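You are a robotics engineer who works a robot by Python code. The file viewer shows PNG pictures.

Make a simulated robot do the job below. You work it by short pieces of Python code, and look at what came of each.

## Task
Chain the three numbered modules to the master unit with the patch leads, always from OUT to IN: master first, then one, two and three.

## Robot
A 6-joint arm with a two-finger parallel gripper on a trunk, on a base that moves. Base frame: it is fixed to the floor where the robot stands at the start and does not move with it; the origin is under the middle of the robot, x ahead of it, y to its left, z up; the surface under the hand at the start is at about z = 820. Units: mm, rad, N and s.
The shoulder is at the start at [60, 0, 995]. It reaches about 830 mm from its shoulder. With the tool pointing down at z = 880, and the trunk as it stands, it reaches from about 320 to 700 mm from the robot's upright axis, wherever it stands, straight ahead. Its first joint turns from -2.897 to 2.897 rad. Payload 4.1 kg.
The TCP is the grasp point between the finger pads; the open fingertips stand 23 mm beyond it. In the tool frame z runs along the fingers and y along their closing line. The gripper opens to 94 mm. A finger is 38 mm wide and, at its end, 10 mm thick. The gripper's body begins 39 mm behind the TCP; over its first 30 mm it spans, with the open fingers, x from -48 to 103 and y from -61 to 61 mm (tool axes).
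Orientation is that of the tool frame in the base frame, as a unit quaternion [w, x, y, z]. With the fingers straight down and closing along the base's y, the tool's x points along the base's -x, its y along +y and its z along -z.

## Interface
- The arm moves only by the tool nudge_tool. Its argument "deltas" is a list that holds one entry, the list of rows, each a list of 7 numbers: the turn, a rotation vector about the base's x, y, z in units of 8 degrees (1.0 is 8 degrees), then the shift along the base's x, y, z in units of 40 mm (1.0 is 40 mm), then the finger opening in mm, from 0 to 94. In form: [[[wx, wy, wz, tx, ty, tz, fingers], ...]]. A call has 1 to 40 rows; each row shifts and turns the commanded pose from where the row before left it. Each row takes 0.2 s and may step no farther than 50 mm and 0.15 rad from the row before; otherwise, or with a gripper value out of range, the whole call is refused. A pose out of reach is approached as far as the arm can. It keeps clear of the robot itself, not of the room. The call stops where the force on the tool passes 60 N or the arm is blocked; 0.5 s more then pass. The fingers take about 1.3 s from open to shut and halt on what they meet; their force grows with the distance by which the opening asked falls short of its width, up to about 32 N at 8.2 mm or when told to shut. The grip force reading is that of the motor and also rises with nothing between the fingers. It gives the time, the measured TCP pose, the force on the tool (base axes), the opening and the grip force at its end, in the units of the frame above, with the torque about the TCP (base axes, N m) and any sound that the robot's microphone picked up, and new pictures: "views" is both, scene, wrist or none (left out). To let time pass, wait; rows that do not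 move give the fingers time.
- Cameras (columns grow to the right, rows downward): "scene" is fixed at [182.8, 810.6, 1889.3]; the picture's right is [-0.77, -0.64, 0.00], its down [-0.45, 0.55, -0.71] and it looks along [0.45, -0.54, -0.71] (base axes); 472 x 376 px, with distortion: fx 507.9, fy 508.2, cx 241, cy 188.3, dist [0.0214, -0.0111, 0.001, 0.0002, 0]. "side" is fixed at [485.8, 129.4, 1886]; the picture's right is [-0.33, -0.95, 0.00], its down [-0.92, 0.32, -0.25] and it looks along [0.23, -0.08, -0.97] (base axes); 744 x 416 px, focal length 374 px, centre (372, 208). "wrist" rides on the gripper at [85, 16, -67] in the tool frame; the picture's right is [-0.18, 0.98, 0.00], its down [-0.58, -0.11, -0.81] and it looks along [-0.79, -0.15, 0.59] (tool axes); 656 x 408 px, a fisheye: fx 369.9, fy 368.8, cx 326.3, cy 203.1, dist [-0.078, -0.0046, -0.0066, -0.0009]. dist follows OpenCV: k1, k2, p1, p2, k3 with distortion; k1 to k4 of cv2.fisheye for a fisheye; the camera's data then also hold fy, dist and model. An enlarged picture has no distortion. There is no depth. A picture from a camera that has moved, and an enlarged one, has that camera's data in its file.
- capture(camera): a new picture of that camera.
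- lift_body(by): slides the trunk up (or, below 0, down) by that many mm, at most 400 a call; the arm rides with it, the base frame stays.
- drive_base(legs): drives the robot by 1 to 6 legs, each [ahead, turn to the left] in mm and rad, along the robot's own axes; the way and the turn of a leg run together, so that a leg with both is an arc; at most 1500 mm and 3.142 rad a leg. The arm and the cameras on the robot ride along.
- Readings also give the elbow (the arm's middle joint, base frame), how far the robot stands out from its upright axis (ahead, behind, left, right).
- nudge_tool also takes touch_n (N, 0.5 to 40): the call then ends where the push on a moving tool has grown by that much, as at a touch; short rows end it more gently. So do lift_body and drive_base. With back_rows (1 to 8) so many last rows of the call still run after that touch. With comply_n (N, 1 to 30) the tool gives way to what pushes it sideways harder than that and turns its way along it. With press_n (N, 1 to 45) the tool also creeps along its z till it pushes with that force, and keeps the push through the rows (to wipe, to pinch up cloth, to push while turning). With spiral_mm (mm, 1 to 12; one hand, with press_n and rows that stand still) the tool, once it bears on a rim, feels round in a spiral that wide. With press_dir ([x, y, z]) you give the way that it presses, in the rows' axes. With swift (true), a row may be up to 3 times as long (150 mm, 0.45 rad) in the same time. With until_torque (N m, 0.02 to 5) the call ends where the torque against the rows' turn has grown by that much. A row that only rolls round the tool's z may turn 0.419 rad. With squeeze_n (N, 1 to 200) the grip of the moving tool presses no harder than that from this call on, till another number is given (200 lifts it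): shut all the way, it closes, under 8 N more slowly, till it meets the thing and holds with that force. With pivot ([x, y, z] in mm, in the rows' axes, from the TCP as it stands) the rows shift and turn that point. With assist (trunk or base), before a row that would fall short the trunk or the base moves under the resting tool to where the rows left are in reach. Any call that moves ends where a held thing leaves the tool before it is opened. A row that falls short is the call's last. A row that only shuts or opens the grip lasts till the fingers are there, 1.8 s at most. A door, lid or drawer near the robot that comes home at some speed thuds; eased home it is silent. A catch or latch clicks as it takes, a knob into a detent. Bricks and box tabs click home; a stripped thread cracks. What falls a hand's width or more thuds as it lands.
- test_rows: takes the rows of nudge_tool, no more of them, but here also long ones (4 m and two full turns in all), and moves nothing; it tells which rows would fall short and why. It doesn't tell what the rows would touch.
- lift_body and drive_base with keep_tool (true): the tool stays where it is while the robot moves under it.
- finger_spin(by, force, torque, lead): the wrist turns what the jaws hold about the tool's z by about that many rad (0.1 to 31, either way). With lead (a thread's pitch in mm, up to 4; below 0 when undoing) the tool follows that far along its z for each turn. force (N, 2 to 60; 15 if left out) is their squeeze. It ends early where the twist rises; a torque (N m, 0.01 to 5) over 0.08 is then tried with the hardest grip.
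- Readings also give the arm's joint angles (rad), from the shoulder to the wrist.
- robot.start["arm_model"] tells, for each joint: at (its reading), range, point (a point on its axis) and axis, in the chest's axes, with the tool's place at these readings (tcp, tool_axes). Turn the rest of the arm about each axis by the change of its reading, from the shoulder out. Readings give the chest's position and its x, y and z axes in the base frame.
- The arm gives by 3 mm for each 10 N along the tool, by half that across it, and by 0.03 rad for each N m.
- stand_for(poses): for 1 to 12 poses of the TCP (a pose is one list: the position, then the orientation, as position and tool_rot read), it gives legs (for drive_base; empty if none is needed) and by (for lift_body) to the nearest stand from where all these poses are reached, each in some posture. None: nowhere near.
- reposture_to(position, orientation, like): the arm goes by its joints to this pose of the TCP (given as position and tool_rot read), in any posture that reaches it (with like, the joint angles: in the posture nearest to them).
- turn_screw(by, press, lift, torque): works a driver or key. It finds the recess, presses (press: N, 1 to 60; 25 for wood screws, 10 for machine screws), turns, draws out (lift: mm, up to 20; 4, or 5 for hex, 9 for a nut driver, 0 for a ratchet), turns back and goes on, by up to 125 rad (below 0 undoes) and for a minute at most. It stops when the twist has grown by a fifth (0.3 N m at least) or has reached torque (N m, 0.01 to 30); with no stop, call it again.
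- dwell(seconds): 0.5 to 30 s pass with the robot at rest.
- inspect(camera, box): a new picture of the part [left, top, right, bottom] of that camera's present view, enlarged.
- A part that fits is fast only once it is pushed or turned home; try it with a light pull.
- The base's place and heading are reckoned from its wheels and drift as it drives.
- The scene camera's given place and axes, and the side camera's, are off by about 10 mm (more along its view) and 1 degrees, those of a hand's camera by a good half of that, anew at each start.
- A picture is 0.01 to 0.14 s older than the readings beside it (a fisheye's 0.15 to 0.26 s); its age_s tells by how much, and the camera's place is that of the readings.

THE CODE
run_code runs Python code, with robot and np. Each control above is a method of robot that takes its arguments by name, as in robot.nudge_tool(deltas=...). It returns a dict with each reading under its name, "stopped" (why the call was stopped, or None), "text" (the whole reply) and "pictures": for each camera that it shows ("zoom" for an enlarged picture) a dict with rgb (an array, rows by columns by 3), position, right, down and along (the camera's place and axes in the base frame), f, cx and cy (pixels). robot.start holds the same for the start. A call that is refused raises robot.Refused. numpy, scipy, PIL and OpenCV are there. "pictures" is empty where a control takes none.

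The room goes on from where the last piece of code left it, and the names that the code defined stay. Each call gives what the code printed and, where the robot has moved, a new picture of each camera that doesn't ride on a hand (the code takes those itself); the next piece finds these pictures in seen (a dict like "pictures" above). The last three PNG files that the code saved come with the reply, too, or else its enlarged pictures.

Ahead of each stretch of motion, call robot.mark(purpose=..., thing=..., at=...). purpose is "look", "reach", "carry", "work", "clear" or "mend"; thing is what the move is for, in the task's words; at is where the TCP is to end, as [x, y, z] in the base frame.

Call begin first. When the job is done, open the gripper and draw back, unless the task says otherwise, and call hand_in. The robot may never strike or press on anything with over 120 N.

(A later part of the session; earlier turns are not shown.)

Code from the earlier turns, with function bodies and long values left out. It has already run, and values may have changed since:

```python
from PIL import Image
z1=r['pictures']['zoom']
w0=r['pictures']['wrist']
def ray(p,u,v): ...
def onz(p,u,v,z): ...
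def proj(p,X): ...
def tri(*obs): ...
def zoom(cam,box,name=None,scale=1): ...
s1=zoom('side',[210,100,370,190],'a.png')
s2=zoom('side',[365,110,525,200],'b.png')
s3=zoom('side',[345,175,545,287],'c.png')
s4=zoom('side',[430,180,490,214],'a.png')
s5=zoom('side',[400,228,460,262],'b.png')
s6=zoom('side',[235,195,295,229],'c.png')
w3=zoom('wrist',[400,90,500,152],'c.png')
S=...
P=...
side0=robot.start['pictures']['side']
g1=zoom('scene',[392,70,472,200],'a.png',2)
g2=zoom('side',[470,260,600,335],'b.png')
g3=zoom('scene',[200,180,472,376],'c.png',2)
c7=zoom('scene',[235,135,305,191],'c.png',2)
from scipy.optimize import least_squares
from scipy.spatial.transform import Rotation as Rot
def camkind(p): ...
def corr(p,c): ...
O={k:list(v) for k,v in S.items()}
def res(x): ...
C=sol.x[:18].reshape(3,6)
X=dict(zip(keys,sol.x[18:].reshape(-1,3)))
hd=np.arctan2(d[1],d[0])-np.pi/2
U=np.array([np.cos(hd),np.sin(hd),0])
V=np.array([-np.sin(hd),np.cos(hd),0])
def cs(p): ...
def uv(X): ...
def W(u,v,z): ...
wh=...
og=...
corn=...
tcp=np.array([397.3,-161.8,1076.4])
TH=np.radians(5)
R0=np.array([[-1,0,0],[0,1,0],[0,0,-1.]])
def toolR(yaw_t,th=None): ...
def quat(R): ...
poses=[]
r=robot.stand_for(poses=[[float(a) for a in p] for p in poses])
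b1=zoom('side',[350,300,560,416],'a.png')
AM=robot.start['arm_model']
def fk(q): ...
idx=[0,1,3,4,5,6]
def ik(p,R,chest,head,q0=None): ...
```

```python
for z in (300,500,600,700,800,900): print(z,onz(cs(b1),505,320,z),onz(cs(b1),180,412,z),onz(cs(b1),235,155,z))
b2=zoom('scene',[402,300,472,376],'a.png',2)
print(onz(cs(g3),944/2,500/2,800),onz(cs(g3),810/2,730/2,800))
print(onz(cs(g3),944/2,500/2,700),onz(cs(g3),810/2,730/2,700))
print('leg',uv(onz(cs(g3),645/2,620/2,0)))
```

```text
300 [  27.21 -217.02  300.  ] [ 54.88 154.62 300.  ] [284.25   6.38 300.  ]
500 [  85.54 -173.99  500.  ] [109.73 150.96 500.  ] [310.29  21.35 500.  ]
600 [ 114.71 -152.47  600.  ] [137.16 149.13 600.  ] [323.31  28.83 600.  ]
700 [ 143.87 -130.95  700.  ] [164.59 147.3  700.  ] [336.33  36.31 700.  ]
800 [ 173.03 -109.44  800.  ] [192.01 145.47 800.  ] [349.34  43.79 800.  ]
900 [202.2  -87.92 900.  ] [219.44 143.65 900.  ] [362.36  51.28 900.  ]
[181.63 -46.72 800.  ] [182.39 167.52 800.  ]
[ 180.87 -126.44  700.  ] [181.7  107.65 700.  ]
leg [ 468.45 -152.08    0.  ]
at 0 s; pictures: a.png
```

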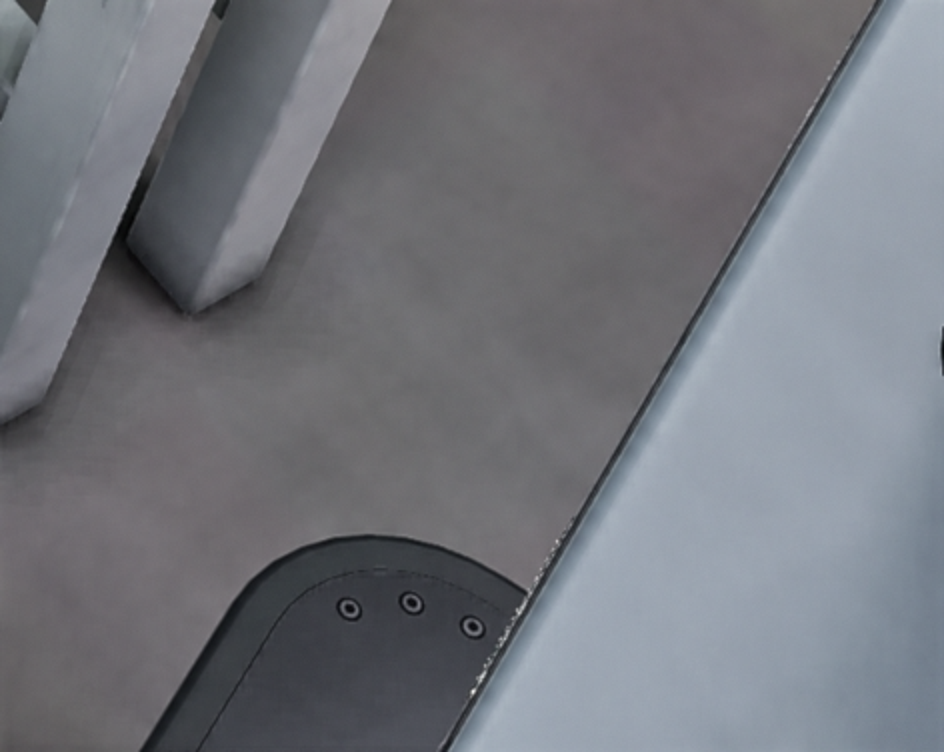

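```python
def sim(legs,x=np.array([3.7,0.5]),h=-0.004):
    x=x.copy(); T=[]
    for L,t in legs:
        for i in range(100):
            h+=t/200; x+=L/100*np.array([np.cos(h),np.sin(h)]); h+=t/200; T.append((*x,h))
    return x,h,np.array(T)
goal=W(190,335,0)[:2]
def mk(p): return [[50,p[0]],[p[1],0],[140*(p[0]-0.004-hd),-(p[0]-0.004-hd)]]
s=least_squares(lambda p:sim(mk(p))[0]-goal,[1,200]); legs=[[round(float(a),3) for a in l] for l in mk(s.x)]
x,h,T=sim(legs); print(legs,x,h)
ht=T[:,2]-hd; print('max corner u',(T[:,:2]@U[:2]+182*np.cos(ht)+150*np.abs(np.sin(ht))).max())
robot.mark(purpose='reach',thing='white patch lead',at=[float(a) for a in W(190+394,335-161,1076)])
r=robot.drive_base(legs=legs); print(r['text'])
wv=[robot.capture(camera='wrist')['pictures']['wrist']]
Image.fromarray(wv[-1]['rgb']).save('a.png')
```

```text
[[50.0, 1.088], [171.636, 0.0], [204.653, -1.462]] [300.18 241.27] -0.3779999999999994
max corner u 372.28395488394455
time_s: 7.8
position: [601.5, -66.4, 1076.3]
tool_rot: [0.0, 0.194, 0.981, 0.0]
wrist_force: [0.9, 1.0, 0.6]
ft_torque: [0.03, -0.01, -0.01]
finger_gap: 94.3
gripper_force: 0.0
joint angles: [0.449, 0.014, 0.0, 1.82, 0.0, 1.307, -0.449]
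elbow: [376.8, 181.5, 1307.7]
trunk travel left (down, up): [-425.0, 165.0]
robot x, y, heading: [296.3, 230.8, -0.388]
stands out: [448.0, 255.0, 271.0, 268.0]
chest position: [294.6, 235.2, 995.9]
chest axes: [[0.9255, -0.3788, 0.0003], [0.3788, 0.9255, -0.0001], [-0.0003, 0.0002, 1.0]]
at 8 s; pictures: scene, side, a.png
```

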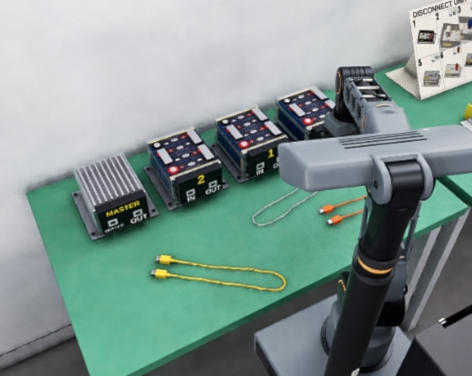

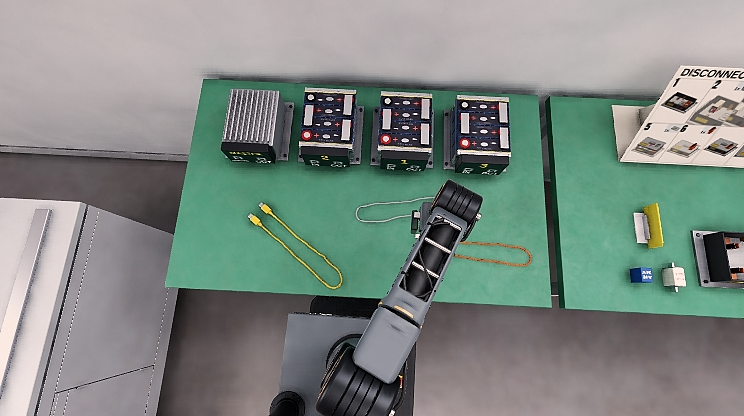

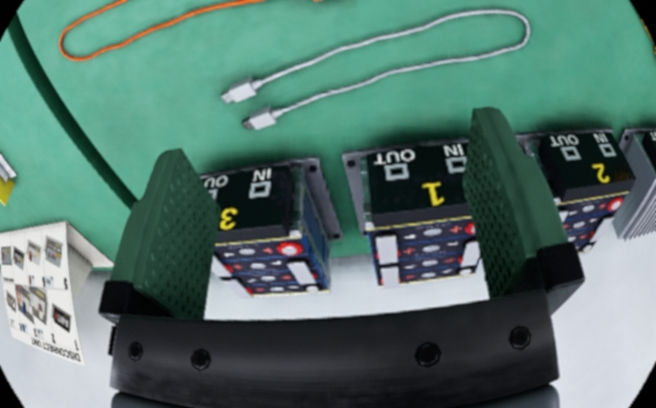

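```python
state=r
def zoomat(cam,X,half,name=None,base=None):
    p=base if base is not None else robot.capture(camera=cam)['pictures'][cam]
    c=proj(p,X)[0]; Hh,Ww=p['rgb'].shape[:2]
    box=[int(max(0,c[0]-half)),int(max(0,c[1]-half)),int(min(Ww,c[0]+half)),int(min(Hh,c[1]+half))]
    return zoom(cam,box,name)
v1a=zoom('wrist',[200,55,300,155],'a.png')
v1b=zoom('wrist',[365,125,485,205],'b.png')
v1c=zoom('wrist',[545,110,635,180],'c.png')
v1d=zoom('wrist',[215,150,305,230])
for k in ('wA','wB','1o','1i','3i','2o','2i'): print(k,proj(wv[-1],X[k]))
```

```text
wA [[264.32 112.57]]
wB [[243.93  83.39]]
1o [[400.73 164.28]]
1i [[462.8  157.62]]
3i [[261.   182.58]]
2o [[576.   147.05]]
2i [[612.12 145.24]]
at 8 s; pictures: a.png, b.png, c.png
```

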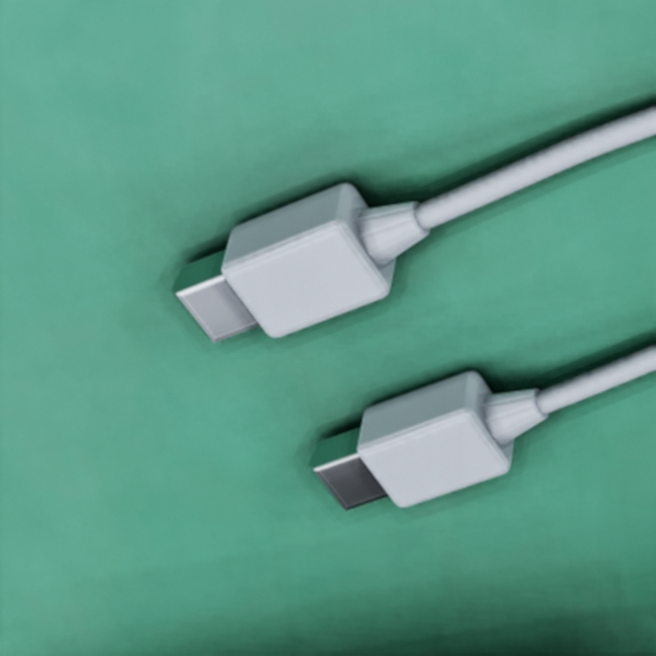

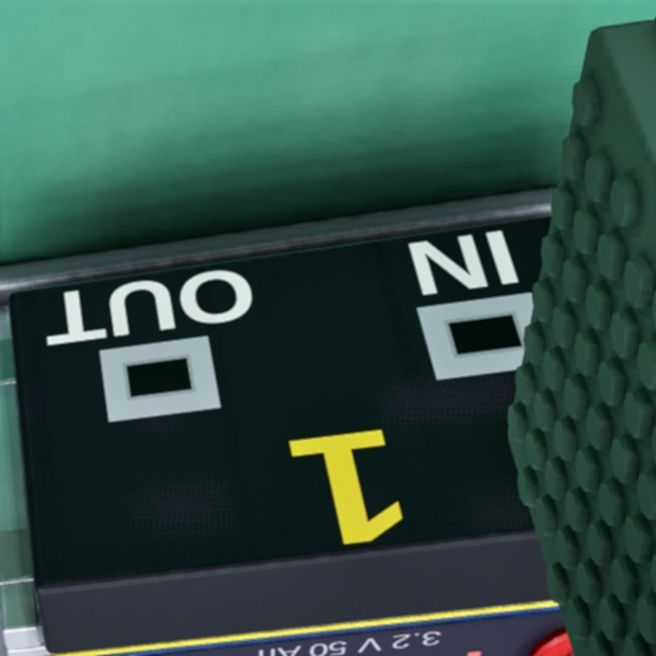

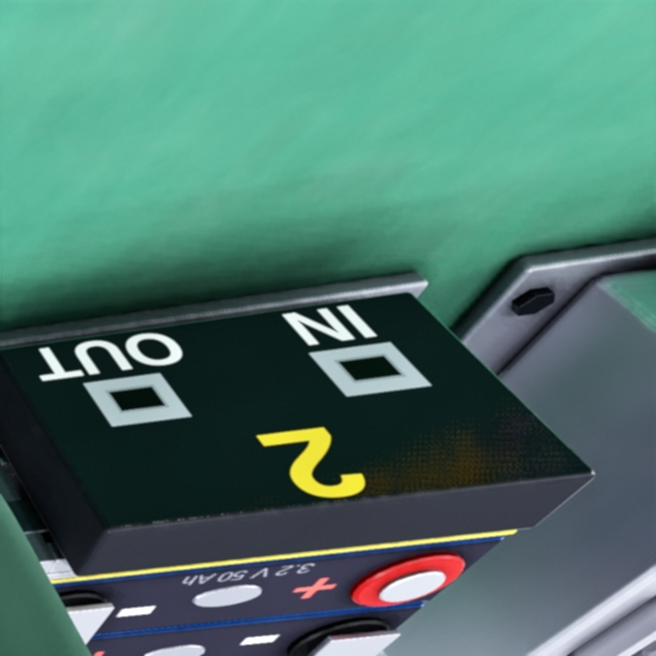

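```python
O['wA'].append((v1a,436,458));O['wB'].append((v1a,307,279))
O['1o'].append((v1b,160,378));O['1i'].append((v1b,485,335));O['2o'].append((v1c,137,399));O['2i'].append((v1c,370,368))
O['p2L']=[(v1c,594,474),(s1,422,250),(z1,311,152)]
O['p1R'].append((v1b,40,588))
START=np.array([314.,-148.3,1142.8])
def kind(p):
    k=camkind(p)
    if k==2 and np.linalg.norm(np.array(p['position'])-START)>0.5: return 3
    return k
CAL=np.zeros(21)   # scene6, side6, wrist6 (own axes), drift3
def fix(p,cal=None):
    cal=CAL if cal is None else cal
    k=kind(p); A=np.array([p['right'],p['down'],p['along']],float).T; o=np.array(p['position'],float)
    Uu,_,Vt=np.linalg.svd(A); A=Uu@Vt
    if k<2: c=cal[6*k:6*k+6]; o=o+c[:3]; A=Rot.from_rotvec(c[3:]).as_matrix()@A
    else: c=cal[12:18]; o=o+A@c[:3]; A=A@Rot.from_rotvec(c[3:]).as_matrix()
    if k<3:
        D=Rot.from_rotvec([0,0,cal[20]]).as_matrix(); ctr=np.array([296.,231,0]); o=ctr+D@(o-ctr)+[cal[18],cal[19],0]; A=D@A
    q=dict(p); q['position']=o; q['right'],q['down'],q['along']=A.T; return q
def nray(p,u,v):
    q=dict(p,position=np.zeros(3),right=[1,0,0],down=[0,1,0],along=[0,0,1]); return ray(q,u,v)[1]
EXTRA=[]
def ba(verbose=True):
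    global CAL,X,hd,U,V
    keys=list(O); X0=np.array([X[k] if k in X else tri(*[(fix(p),a,b) for p,a,b in O[k]])[0] for k in keys])
    pics={}; obs=[]
    for i,k in enumerate(keys):
        for p,u,v in O[k]:
            key=tuple(np.round(np.r_[p['position'],p['along']],3)); pics[key]=p; obs.append((i,key,nray(p,u,v),0.8 if kind(p)<3 else 0.5,k))
    def res(x):
        cal=x[:21]; Xs=x[21:].reshape(-1,3); r=[]; F={}
        for key,p in pics.items():
            q=fix(p,cal); F[key]=(q['position'],np.array([q['right'],q['down'],q['along']]).T)
        for i,key,n,s,k in obs:
            o,A=F[key]; d=A@n; e=Xs[i]-o; r+=list((e-d*(e@d))/s)
        for i,(sp,sr) in enumerate([(8,.012),(8,.012),(3.5,.007)]): r+=list(cal[6*i:6*i+3]/sp)+list(cal[6*i+3:6*i+6]/sr)
        r+=[cal[18]/8,cal[19]/8,cal[20]/.015]
        zs=np.array([Xs[keys.index(k),2] for k in S]); r+=list((zs-zs.mean())/0.7)
        zp=np.array([Xs[keys.index(k),2] for k in P]); r+=list((zp-zp.mean())/0.5); r.append((zp.mean()-834)/8)
        for f in EXTRA: r+=list(f(cal,dict(zip(keys,Xs))))
        return np.array(r)
    sol=least_squares(res,np.r_[CAL,X0.ravel()],x_scale=np.r_[np.tile([1,1,1,.001,.001,.001],3),1,1,.001,np.ones(X0.size)],loss='soft_l1',f_scale=2)
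    CAL=sol.x[:21]; X=dict(zip(keys,sol.x[21:].reshape(-1,3)))
    Q=np.array([X[k][:2] for k in S]); d=np.linalg.svd(Q-Q.mean(0))[2][0]; d*=np.sign(d[1]); hd=np.arctan2(d[1],d[0])-np.pi/2
    U=np.array([np.cos(hd),np.sin(hd),0]);V=np.array([-np.sin(hd),np.cos(hd),0])
    if verbose:
        print('cost',round(sol.cost,1),'wrist',CAL[12:15],np.degrees(CAL[15:18]),'drift',CAL[18:20],np.degrees(CAL[20]).round(2),'hd',round(hd,4))
        for k in list(S)+list(P)+['p1L','p3L']: print(k,uv(X[k]))
        rr=sol.fun[:3*len(obs)].reshape(-1,3); print([(o[4],kind(pics[o[1]]),round(float(np.linalg.norm(e)*o[3]),1)) for o,e in zip(obs,rr) if np.linalg.norm(e)*o[3]>0.9])
ba()
def pose(s=None):
    s=state if s is None else s
    q=s['tool_rot']; return np.array(s['position'],float),Rot.from_quat([q[1],q[2],q[3],q[0]]).as_matrix()
```

```text
cost 24.5 wrist [-0.73 -1.57 -2.62] [ 0.29  0.36 -0.02] drift [ 3.04 -7.86] 0.49 hd -0.3695
Ms [796.5  694.15 888.61]
Mo [796.53 626.24 889.09]
2i [797.1  474.27 888.65]
2o [796.8  406.49 888.46]
1i [796.93 254.74 888.32]
1o [796.61 187.04 888.41]
3i [796.81  35.64 888.39]
3o [796.43 -31.98 888.36]
wA [740.67  52.   838.47]
wB [697.72  43.4  838.34]
oA [605.87 150.06 838.34]
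oB [562.09 152.79 838.17]
yA [663.63 610.8  838.1 ]
yB [628.54 637.48 838.16]
p1L [798.12 284.97 938.32]
p3L [798.87  66.79 936.28]
[('2o', 0, 1.1), ('p3L', 1, 0.9), ('p3L', 2, 1.5), ('p3L', 0, 0.9), ('pML', 0, 1.2), ('p2L', 0, 2.7)]
at 8 s; pictures: none, as the robot has not moved
```

```python
from scipy.interpolate import CubicSpline, PchipInterpolator
def rows_to(p1,R1=None,g=None,via=(),n=None,vmax=36,wmax=0.11,gspan=(0,0.7),rspan=(0,1),p0=None,R0_=None,g0=None,ease=True):
    pc,Rc=pose(); p0=pc if p0 is None else np.array(p0,float); Ra=Rc if R0_ is None else R0_
    R1=Ra if R1 is None else R1
    g0=GCMD if g0 is None else g0; g=g0 if g is None else g
    pts=np.array([p0,*via,p1],float); s=np.r_[0,np.cumsum(np.linalg.norm(np.diff(pts,axis=0),axis=1)+1e-6)]
    f=PchipInterpolator(s,pts) if len(pts)>2 else (lambda t: p0+np.outer(np.atleast_1d(t)/s[-1],pts[-1]-p0))
    ss=np.linspace(0,s[-1],400); D=f(ss); L=np.r_[0,np.cumsum(np.linalg.norm(np.diff(D,axis=0),axis=1)+1e-9)]
    rv=Rot.from_matrix(R1@Ra.T).as_rotvec(); ang=np.linalg.norm(rv)
    if n is None: n=int(max(2,np.ceil(1.33*L[-1]/vmax),np.ceil(1.33*ang/wmax/(rspan[1]-rspan[0]))))
    t=np.linspace(0,1,n+1)
    def ez(t,a=0.25):
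        t=np.clip(t,0,1)
        return np.where(t<a,t*t/(2*a*(1-a)),np.where(t>1-a,1-(1-t)**2/(2*a*(1-a)),(t-a/2)/(1-a))) if ease else t
    Pp=f(np.interp(ez(t)*L[-1],L,ss)); e=ez((t-rspan[0])/(rspan[1]-rspan[0]))
    gs=g0+(g-g0)*np.clip((t-gspan[0])/(gspan[1]-gspan[0]),0,1)
    return [[float(a) for a in (*(rv*(e[i+1]-e[i])/np.radians(8)),*((Pp[i+1]-Pp[i])/40),gs[i+1])] for i in range(n)]
GCMD=94.
def go(rows,**kw):
    global state,GCMD
    state=robot.nudge_tool(deltas=[rows],**kw); GCMD=rows[-1][6]
    p,R=pose(); 
    print('t',state['time_s'],'uvz',uv(p),'F(uvz)',uv(state['wrist_force']),'gap',state['finger_gap'],state['gripper_force'],'stopped:',state['stopped'])
    extra=[l for l in state['text'].split('\n') if l.split(':')[0] not in ('time_s','position','tool_rot','wrist_force','ft_torque','finger_gap','gripper_force','joint angles','elbow','trunk travel left (down, up)','robot x, y, heading','stands out','chest position','chest axes')]
    if extra: print(extra)
    return state
def mark(purpose,thing,at): robot.mark(purpose=purpose,thing=thing,at=[round(float(a),1) for a in at])
def dirv(yaw): return U*np.cos(yaw)+V*np.sin(yaw)
yaw=np.radians(-77.8)
pg=X['wA']-dirv(yaw)*(11+22); pg[2]=905
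rows=rows_to(pg,toolR(yaw),34)
print(len(rows),robot.test_rows(deltas=[rows])['text'])
mark('reach','white patch lead, first plug',pg)
go(rows); print(state['text'])
wv.append(robot.capture(camera='wrist')['pictures']['wrist']); Image.fromarray(wv[-1]['rgb']).save('a.png')
v2a=zoomat('wrist',X['wA'],75,'b.png',fix(wv[-1]))
v2b=zoomat('wrist',X['wB'],75,'c.png',fix(wv[-1]))
```

```text
17 every row is in reach
t 11.6 uvz [734.88  84.48 904.9 ] F(uvz) [-0.67 -0.48 -0.4 ] gap 34.1 0.1 stopped: None
["joints allow a turn about the tool's z of: [1.92, -3.84]"]
time_s: 11.6
position: [715.8, -186.6, 904.9]
tool_rot: [0.027, 0.759, 0.65, -0.031]
wrist_force: [-0.8, -0.2, -0.4]
ft_torque: [0.01, 0.0, 0.01]
finger_gap: 34.1
gripper_force: 0.1
joint angles: [0.419, 0.663, 0.0, 1.429, -0.079, 0.998, 0.96]
elbow: [506.1, 53.4, 1217.9]
joints allow a turn about the tool's z of: [1.92, -3.84]
trunk travel left (down, up): [-425.0, 165.0]
robot x, y, heading: [296.3, 230.8, -0.388]
stands out: [600.0, 255.0, 271.0, 277.0]
chest position: [294.8, 235.1, 995.9]
chest axes: [[0.9255, -0.3788, 0.0001], [0.3788, 0.9255, 0.0], [0.0, 0.0001, 1.0]]
at 12 s; pictures: scene, side, a.png, b.png, c.png
```

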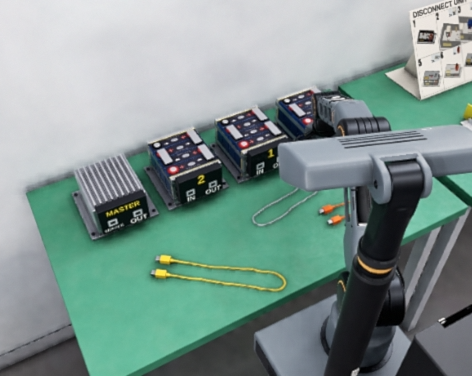

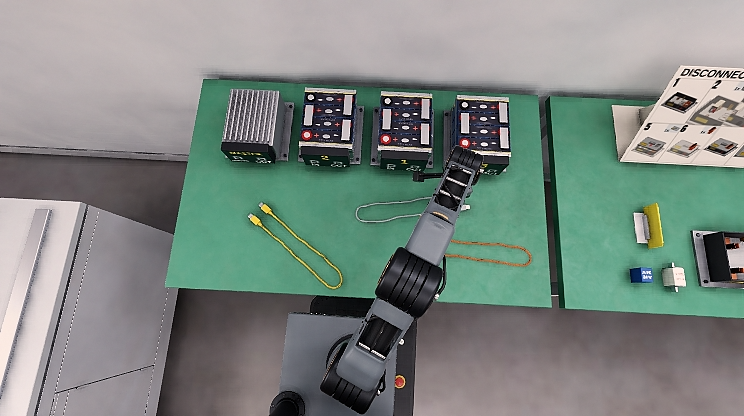

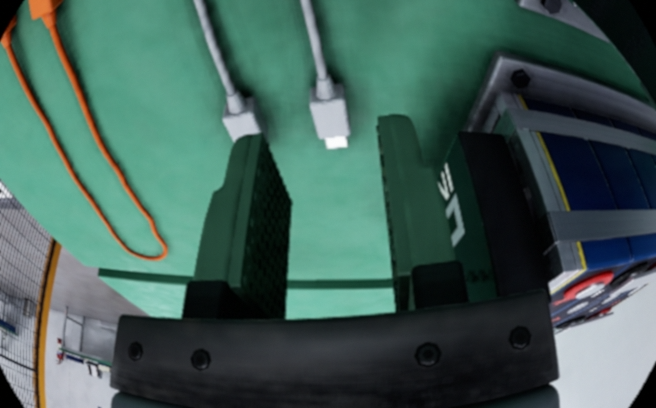

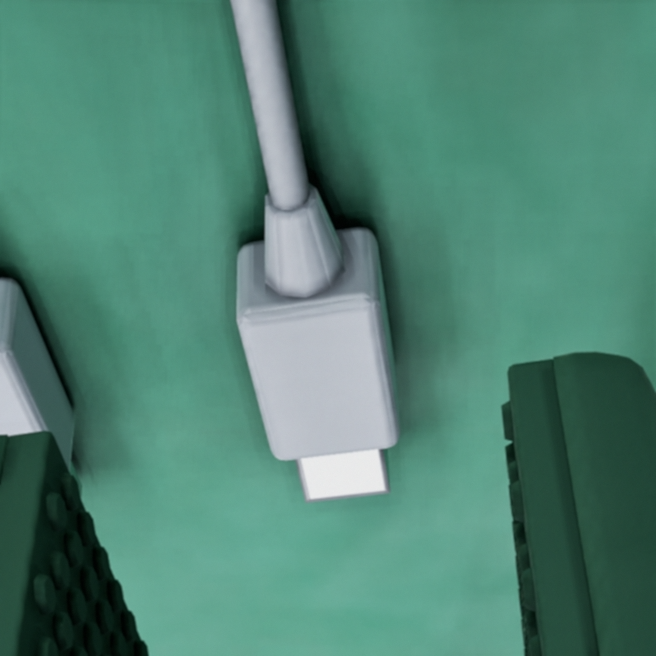

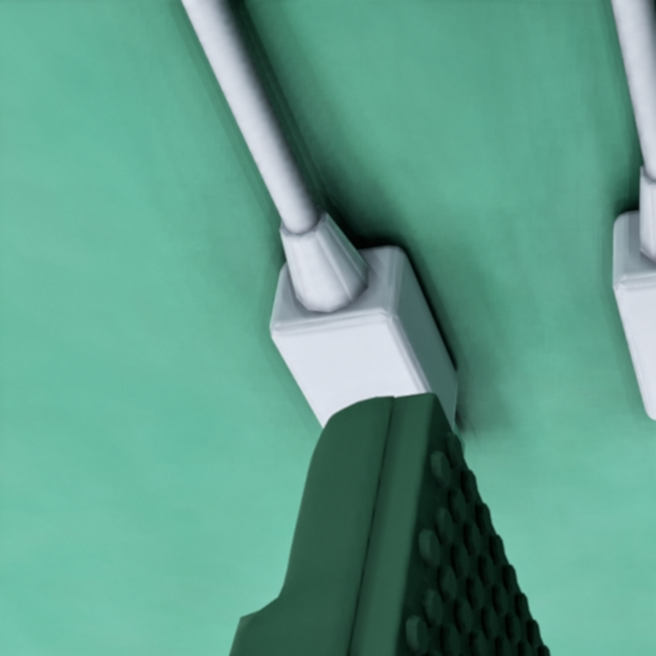

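```python
v2c=zoom('wrist',[480,40,560,120],'a.png')
v2d=zoom('wrist',[215,100,445,330],'b.png')
```

```text
at 12 s; pictures: a.png, b.png
```

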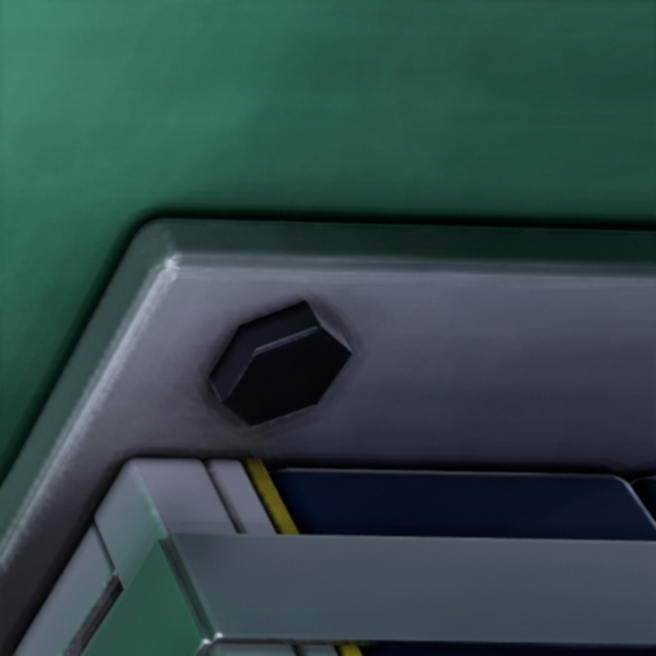

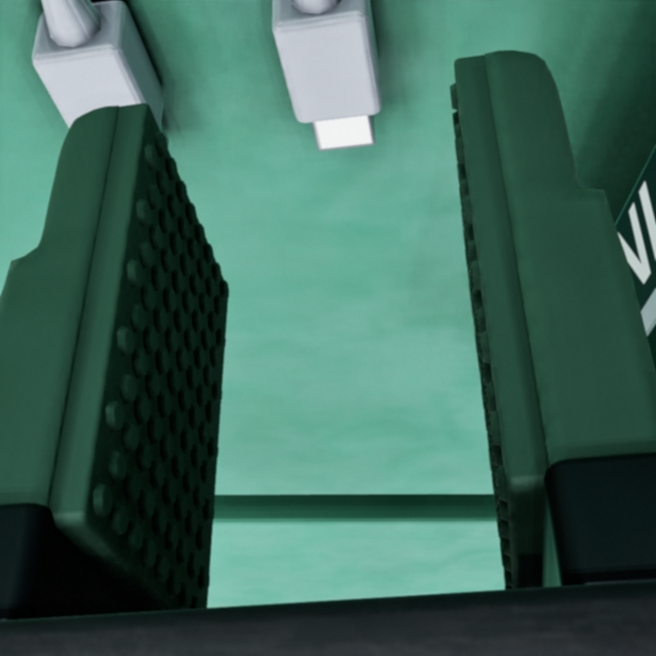

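```python
O['wA'].append((v2a,323,387))
O['nA1']=[(v2a,305,500),(v1a,313,469),(s4,457,175)]
O['nA2']=[(v2a,389,492),(v1a,347,510),(s4,449,129)]
O['bolt3']=[(v2c,286,376),(c7,887/2,242/2),(s2,379,246)]
O['pl3']=[(v2c,172,264),(c7,890/2,312/2),(s2,366,268)]
O['fing']=[]; X['fing']=np.array([18.5,.5,22.5])
FO=[(v2d,147,104,1,-1,34.1,state),(v2d,455,59,1,1,34.1,state),(v2d,228,285,-1,-1,34.1,state),(w3,451,262,1,1,94.3,robot.start)]
# nominal camera in tool frame
p_,R_=pose(); A_=np.array([v2d['right'],v2d['down'],v2d['along']]).T
CAMP=R_.T@(np.array(v2d['position'])-p_); CAMA=R_.T@A_; Uu,_,Vt=np.linalg.svd(CAMA); CAMA=Uu@Vt
print(CAMP,CAMA.T)
FN=[(nray(p,u,v),sx,sy,g) for p,u,v,sx,sy,g,_ in FO]
def fres(cal,Xd):
    f=Xd['fing']; o=CAMP+CAMA@cal[12:15]; A=CAMA@Rot.from_rotvec(cal[15:18]).as_matrix(); r=list((f-[18.5,.5,22.5])/[1,.7,.7])
    for n,sx,sy,g in FN:
        e=np.array([sx*f[0],sy*(g/2+f[1]),f[2]])-o; d=A@n; r+=list((e-d*(e@d))/0.4)
    return r
EXTRA[:]=[fres]
ba(); print(X['fing'],np.array(fres(CAL,X)))
print(uv(X['nA1']),uv(X['nA2']),uv(X['pl3']))
```

```text
[ 81.82  15.74 -67.04] [[-0.19  0.98  0.  ]
 [-0.58 -0.11 -0.81]
 [-0.79 -0.15  0.59]]
cost 31.3 wrist [-1.98 -9.56 -2.03] [ 0.16  0.29 -0.03] drift [ 0.64 -7.93] 0.57 hd -0.368
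Ms [795.33 695.87 880.65]
Mo [795.33 627.46 881.16]
2i [796.07 474.25 880.52]
2o [795.67 406.02 880.38]
1i [795.66 253.29 880.33]
1o [795.35 185.1  880.4 ]
3i [795.68  32.55 880.38]
3o [795.33 -35.61 880.32]
wA [738.86  48.95 830.24]
wB [695.59  40.45 829.94]
oA [603.16 147.8  829.97]
oB [559.02 150.54 829.81]
yA [661.46 611.84 829.73]
yB [626.11 638.71 829.77]
p1L [796.79 283.76 930.92]
p3L [797.67  63.98 928.73]
[('2o', 0, 1.0), ('p3L', 1, 0.9), ('p3L', 2, 1.5), ('p3L', 0, 1.0), ('pML', 0, 1.2), ('p2L', 0, 2.8)]
[17.86  0.41 22.27] [-0.64 -0.12 -0.33  0.08  0.44  0.24 -0.05 -0.55 -0.03  0.09 -0.22  0.03
  0.32  0.88 -0.06]
[737.61  23.98 828.18] [749.1   26.25 828.31] [818.59  92.17 822.64]
at 12 s; pictures: none, as the robot has not moved
```

```python
def fkw(s):
    p,R=fk(s['joint angles']); H=np.array(s['chest axes']).T
    return np.array(s['chest position'])+H@p,H@R
def chk(s,pic):
    p,R=pose(s); pf,Rf=fkw(s); A=np.array([pic['right'],pic['down'],pic['along']]).T
    print('read-fk',p-pf,np.degrees(Rot.from_matrix(R@Rf.T).as_rotvec()),'cam in read',R.T@(pic['position']-p),'cam in fk',Rf.T@(pic['position']-pf),'axes',np.degrees(Rot.from_matrix(R.T@A@CAMA.T).as_rotvec()),np.degrees(Rot.from_matrix(Rf.T@A@CAMA.T).as_rotvec()))
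print(state['position'],state['tool_rot'],state['joint angles'])
chk(robot.start,w0); chk(r,wv[0]); chk(state,wv[1])
for i in range(3):
    c=robot.capture(camera='wrist'); print(c['pictures']['wrist']['position'],c['pictures']['wrist']['along'], [k for k in c])
print(v2a['position'],v2c['position'],v2d['position'])
```

```text
[715.8, -186.6, 904.9] [0.027, 0.759, 0.65, -0.031] [0.419, 0.663, 0.0, 1.429, -0.079, 0.998, 0.96]
read-fk [-1.83  0.29 -0.21] [ 0.01  0.02 -0.  ] cam in read [ 83.3  13.5 -66.4] cam in fk [ 85.11  13.78 -66.23] axes [-0.09  0.2  -0.05] [-0.1   0.22 -0.05]
read-fk [ 0.21  0.02 -1.74] [ 0.03  0.03 -0.11] cam in read [ 82.83  13.38 -66.5 ] cam in fk [ 82.57  13.62 -64.82] axes [-0.04  0.14 -0.08] [-0.05  0.18  0.04]
read-fk [ 0.59 -0.52 -2.17] [0.16 0.03 0.06] cam in read [ 81.82  15.74 -67.04] cam in fk [ 81.43  16.37 -65.05] axes [-0. -0.  0.] [ 0.05  0.15 -0.07]
[ 744.7 -103.   965. ] [-0.28 -0.81 -0.52] ['stopped', 'text', 'taken', 'pictures']
[ 744.7 -103.   965. ] [-0.28 -0.81 -0.52] ['stopped', 'text', 'taken', 'pictures']
[ 744.7 -103.   965. ] [-0.28 -0.81 -0.52] ['stopped', 'text', 'taken', 'pictures']
[ 744.7 -103.   965. ] [ 744.7 -103.   965. ] [ 744.7 -103.   965. ]
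at 12 s; pictures: none, as the robot has not moved
```

```python
def cpose(pic):
    A=np.array([pic['right'],pic['down'],pic['along']],float).T; Uu,_,Vt=np.linalg.svd(A); R=Uu@Vt@CAMA.T
    return np.array(pic['position'])-R@CAMP,R
def look(name=None):
    wv.append(robot.capture(camera='wrist')['pictures']['wrist'])
    if name: Image.fromarray(wv[-1]['rgb']).save(name)
    return wv[-1]
yaw=np.radians(-78.5)
pg=X['wA']-dirv(yaw)*11.5; pg[2]=843.2
mid=pg+[0,0,11]
mark('reach','white patch lead, first plug',pg)
r1=rows_to(mid,toolR(yaw),32,via=[pg+[0,0,30]-dirv(yaw)*3],vmax=22)
go(r1)
look('a.png'); print(uv(cpose(wv[-1])[0]),uv(mid))
v3a=zoomat('wrist',X['wA'],100,'b.png',fix(wv[-1]))
print(proj(fix(v3a),[X['wA'],X['nA1'],X['nA2']]))
```

```text
t 13.1 uvz [735.7   60.22 855.7 ] F(uvz) [0.55 0.53 0.4 ] gap 31.6 0.1 stopped: None
["joints allow a turn about the tool's z of: [1.92, -3.84]"]
[736.39  61.31 853.78] [736.57  60.21 854.2 ]
[[324.91 339.12]
 [307.81 430.83]
 [392.39 422.79]]
at 13 s; pictures: scene, side, a.png, b.png
```

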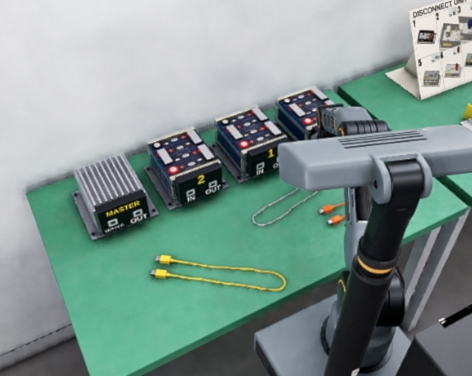

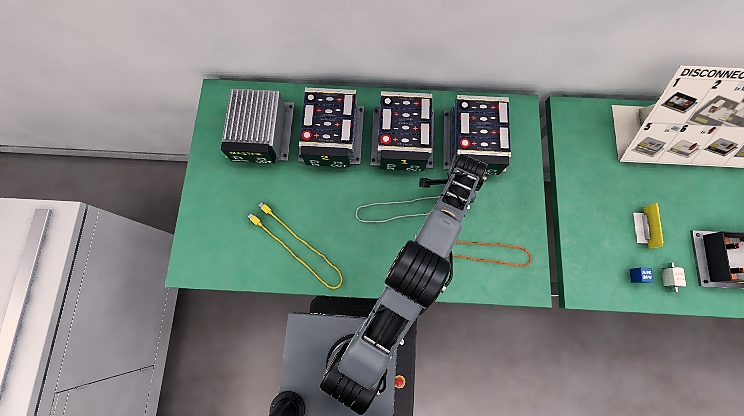

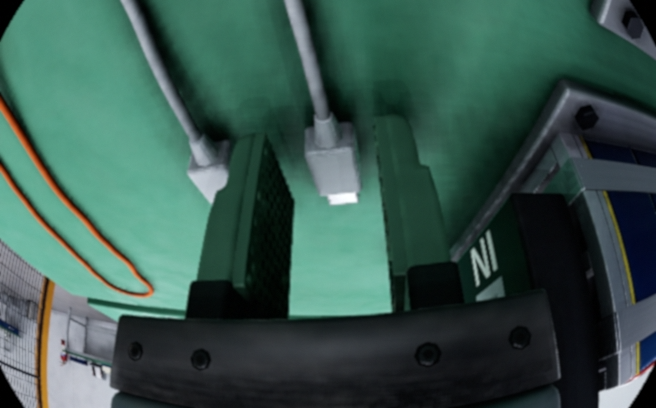

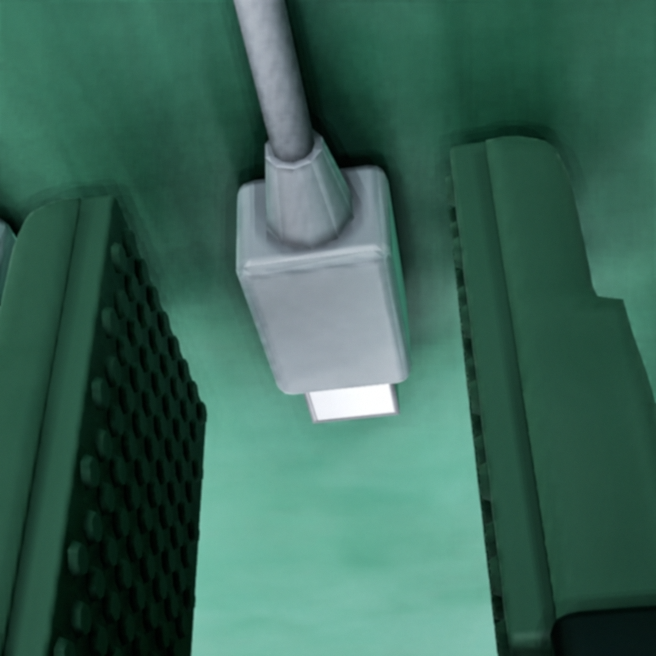

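```python
O['wA'].append((v3a,327,328));O['nA1'].append((v3a,314,423));O['nA2'].append((v3a,399,414))
ba()
pc,Rc=cpose(wv[-1]); q=fix(v3a)
ztop=X['wA'][2]
Pc=onz(q,327,328,ztop); print('plug centre here',uv(Pc),'nose',uv(onz(q,314,423,X['nA1'][2])),uv(onz(q,399,414,X['nA1'][2])))
pg=Pc-dirv(yaw)*11.5; pg[2]=ztop-13+24.6+1.0
print('delta',uv(pg-pc))
```

```text
cost 35.7 wrist [-2.03 -9.36 -2.75] [ 0.23  0.28 -0.01] drift [ 0.01 -8.13] 0.56 hd -0.3686
Ms [795.96 698.66 879.59]
Mo [795.97 629.95 880.1 ]
2i [796.61 476.15 879.6 ]
2o [796.24 407.62 879.43]
1i [796.28 254.17 879.31]
1o [795.96 185.66 879.36]
3i [796.3   32.44 879.35]
3o [795.94 -36.02 879.29]
wA [739.06  48.93 828.97]
wB [695.72  40.35 828.72]
oA [602.94 148.24 828.76]
oB [558.61 151.   828.6 ]
yA [661.48 614.28 828.51]
yB [625.98 641.27 828.56]
p1L [797.45 284.75 930.05]
p3L [798.31  63.99 927.88]
[('2o', 0, 1.0), ('p3L', 1, 1.0), ('p3L', 2, 1.5), ('p3L', 0, 1.0), ('pML', 0, 1.2), ('p2L', 0, 2.8), ('pl3', 0, 1.0)]
plug centre here [739.04  49.89 828.97] nose [738.41  24.23 826.83] [750.08  26.53 826.83]
delta [  0.39  -0.6  -12.21]
at 13 s; pictures: none, as the robot has not moved
```

```python
p_,R_=pose()
mark('reach','white patch lead, first plug',pg)
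go(rows_to(p_+(pg-pc),None,28,n=4),touch_n=3)
look('a.png'); print(uv(cpose(wv[-1])[0]),uv(pg))
v4a=zoom('wrist',[235,90,435,290],'b.png')
```

```text
t 14.6 uvz [735.94  58.83 844.1 ] F(uvz) [ 0.8  -0.12  0.5 ] gap 27.8 0.0 stopped: stopped in row 4: the force on the tool changed by as much as was asked; the commanded pose now lies on the row's line, as far along as the tool got
["joints allow a turn about the tool's z of: [1.92, -3.84]", "stopped in row 4: the force on the tool changed by as much as was asked; the commanded pose now lies on the row's line, as far along as the tool got"]
[736.39  60.53 843.67] [736.74  61.16 841.57]
at 15 s; pictures: scene, side, a.png, b.png
```

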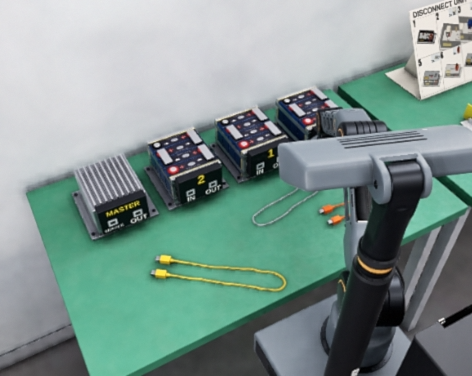

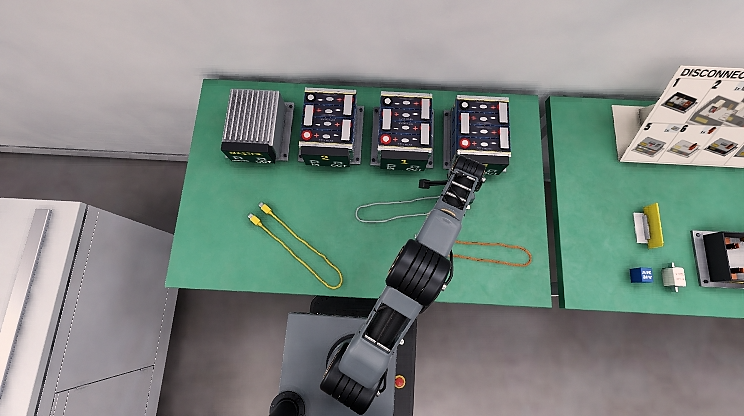

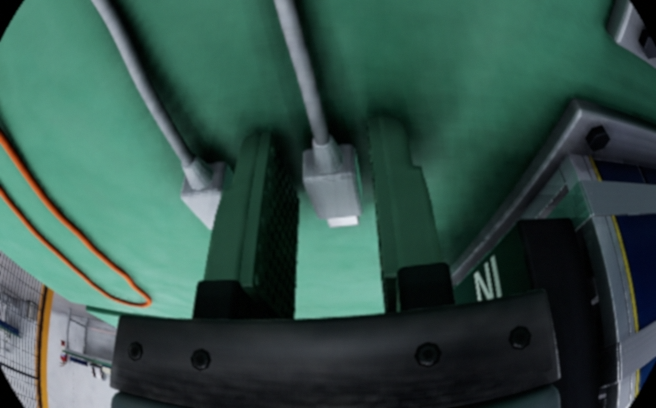

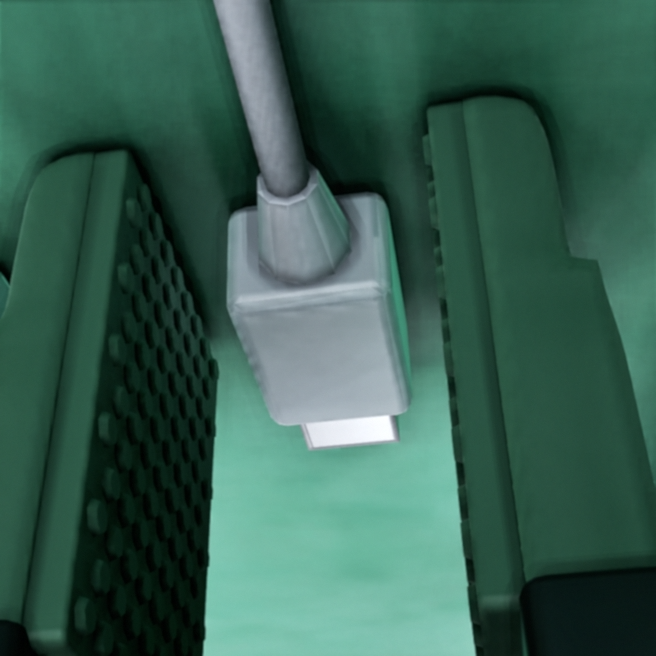

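```python
ZG=cpose(wv[-1])[0][2]
mark('reach','white patch lead, first plug',pose()[0])
go([[0,0,0,0,0,0,0]])
look('a.png')
h1=zoom('wrist',[270,120,400,250],'b.png')
```

```text
t 15.6 uvz [735.99  58.96 844.1 ] F(uvz) [0.09 0.04 0.6 ] gap 15.9 32.1 stopped: None
['mean force: [0.13, -0.1, 0.3]', "joints allow a turn about the tool's z of: [1.92, -3.84]"]
at 16 s; pictures: scene, side, a.png, b.png
```

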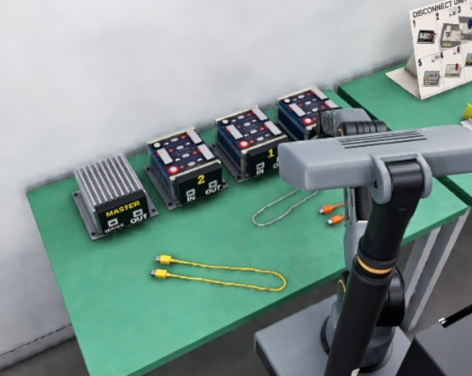

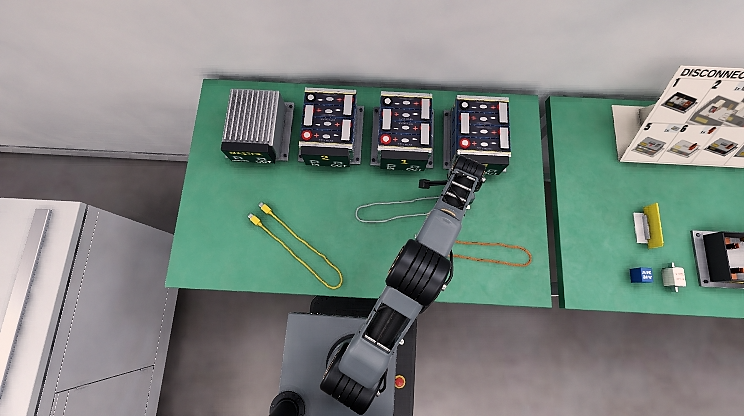

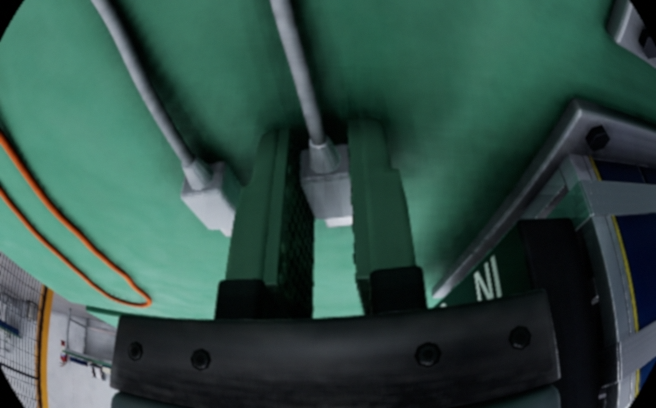

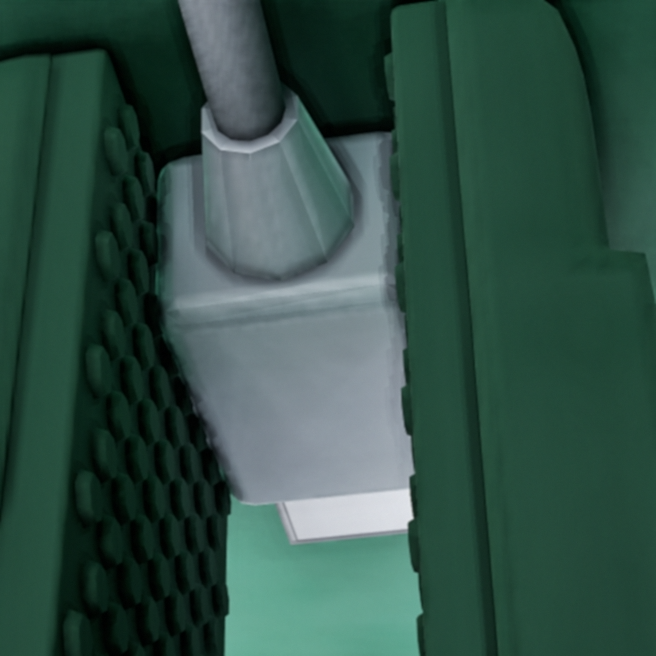

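```python
def camtool():
    return CAMP+CAMA@CAL[12:15],CAMA@Rot.from_rotvec(CAL[15:18]).as_matrix()
def intool(p,u,v,y):
    o,A=camtool(); d=A@nray(p,u,v); return o+d*(y-o[1])/d[1]
pc,Rc=cpose(wv[-1]); N1=onz(fix(h1),291,544,X['nA1'][2]); print('nose corner in tool',Rc.T@(N1-pc), 'rel', (N1-pc)@dirv(yaw),(N1-pc)@dirv(yaw+np.pi/2),(N1-pc)[2])
p_,R_=pose(); a=uv(p_)
p1=W(728,uv(X['Mo'])[1],899.5)
rows=rows_to(p1,toolR(0),0,via=[W(a[0]-6,a[1]+8,880),W(a[0]-30,a[1]+70,918),W(700,400,922),W(712,590,908)],vmax=36,rspan=(0.12,0.6))
print(len(rows),robot.test_rows(deltas=[rows])['text'])
mark('carry','white patch lead to master OUT',p1)
go(rows)
look('a.png')
h2=zoom('wrist',[265,170,395,300],'b.png')
print(proj(fix(h2),X['Mo']))
m2=zoomat('wrist',X['Ms'],65,'c.png',fix(wv[-1]))
print(proj(fix(m2),X['Ms']))
```

```text
nose corner in tool [-36.09  -7.11  20.21] rel 37.81064644260513 -6.903131384992736 -16.84368810077285
35 every row is in reach
t 23.0 uvz [727.29 631.27 900.9 ] F(uvz) [-0.17  0.15 -0.4 ] gap 15.9 32.1 stopped: None
["joints allow a turn about the tool's z of: [2.269, -3.491]"]
[[438.43 402.51]]
[[277.62 311.39]]
at 23 s; pictures: scene, side, a.png, b.png, c.png
```

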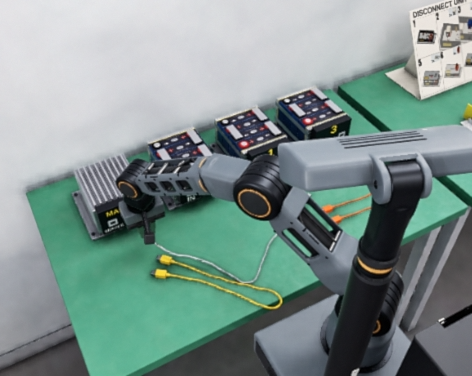

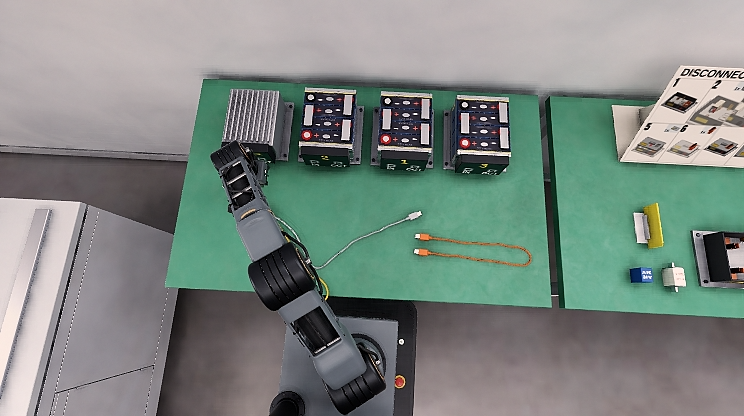

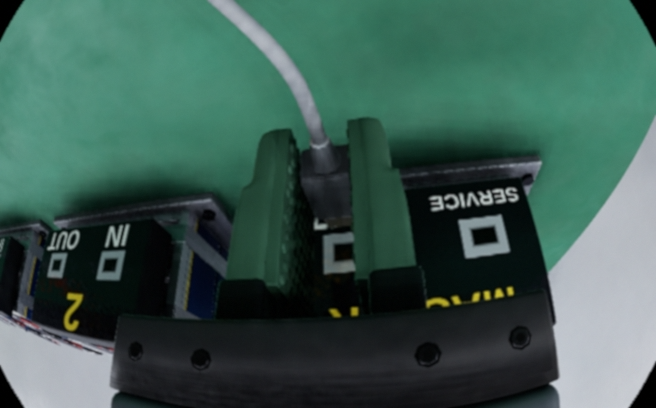

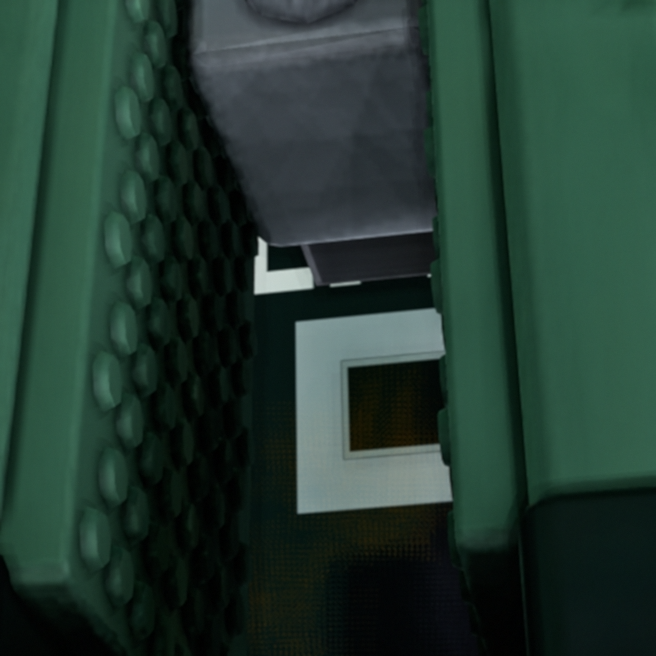

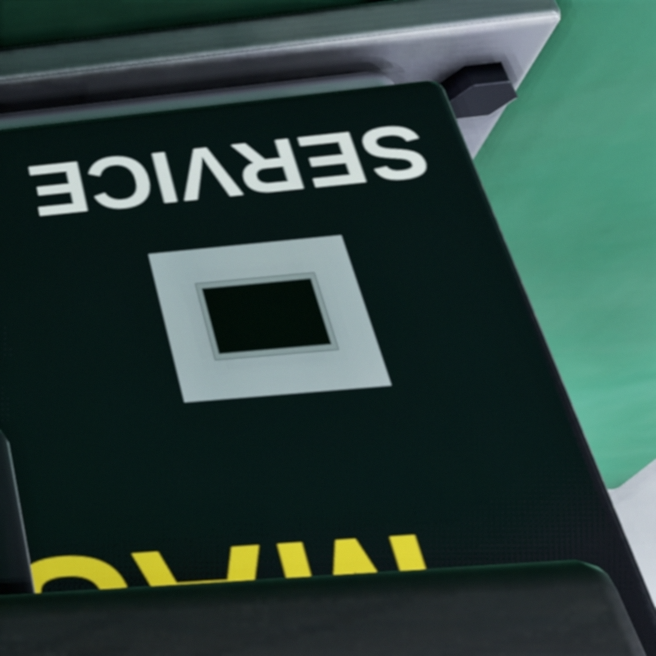

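```python
def diag(c):
    c=np.array(c,float); h=lambda p:np.r_[p,1]; x=np.cross(np.cross(h(c[0]),h(c[2])),np.cross(h(c[1]),h(c[3]))); return x[:2]/x[2]
def onface(p,u,v,uf):
    o,d=ray(fix(p),u,v); return o+d*(uf-o@U)/(d@U)
m3=zoom('wrist',[40,225,140,305],'a.png')
cS=[(148,254),(342,235),(392,386),(184,403)]
for c in cS+[(202,288),(311,279),(332,344),(219,353)]: print(uv(onface(m2,*c,796)))
for c in [(295,321),(297,514),(348,366),(350,451)]: print(uv(onface(h2,*c,796)))
print(uv(cpose(wv[-1])[0]))
for p,u,v in [(h1,291,544),(h2,317,286)]: print(intool(p,u,v,-5.8),nray(p,u,v))
```

```text
[796.   684.86 869.6 ]
[796.   709.12 869.65]
[796.   709.03 890.8 ]
[796.   684.79 890.75]
[796.   690.43 875.3 ]
[796.   703.76 875.5 ]
[796.   703.82 884.66]
[796.   690.4  884.52]
[796.   615.43 869.37]
[796.   615.38 890.56]
[796.   620.89 875.12]
[796.   620.84 884.44]
[725.52 630.95 900.51]
[-28.67  -5.8   15.41] [0.   0.07 1.  ]
[-28.73  -5.8   15.37] [0.   0.07 1.  ]
at 23 s; pictures: a.png
```

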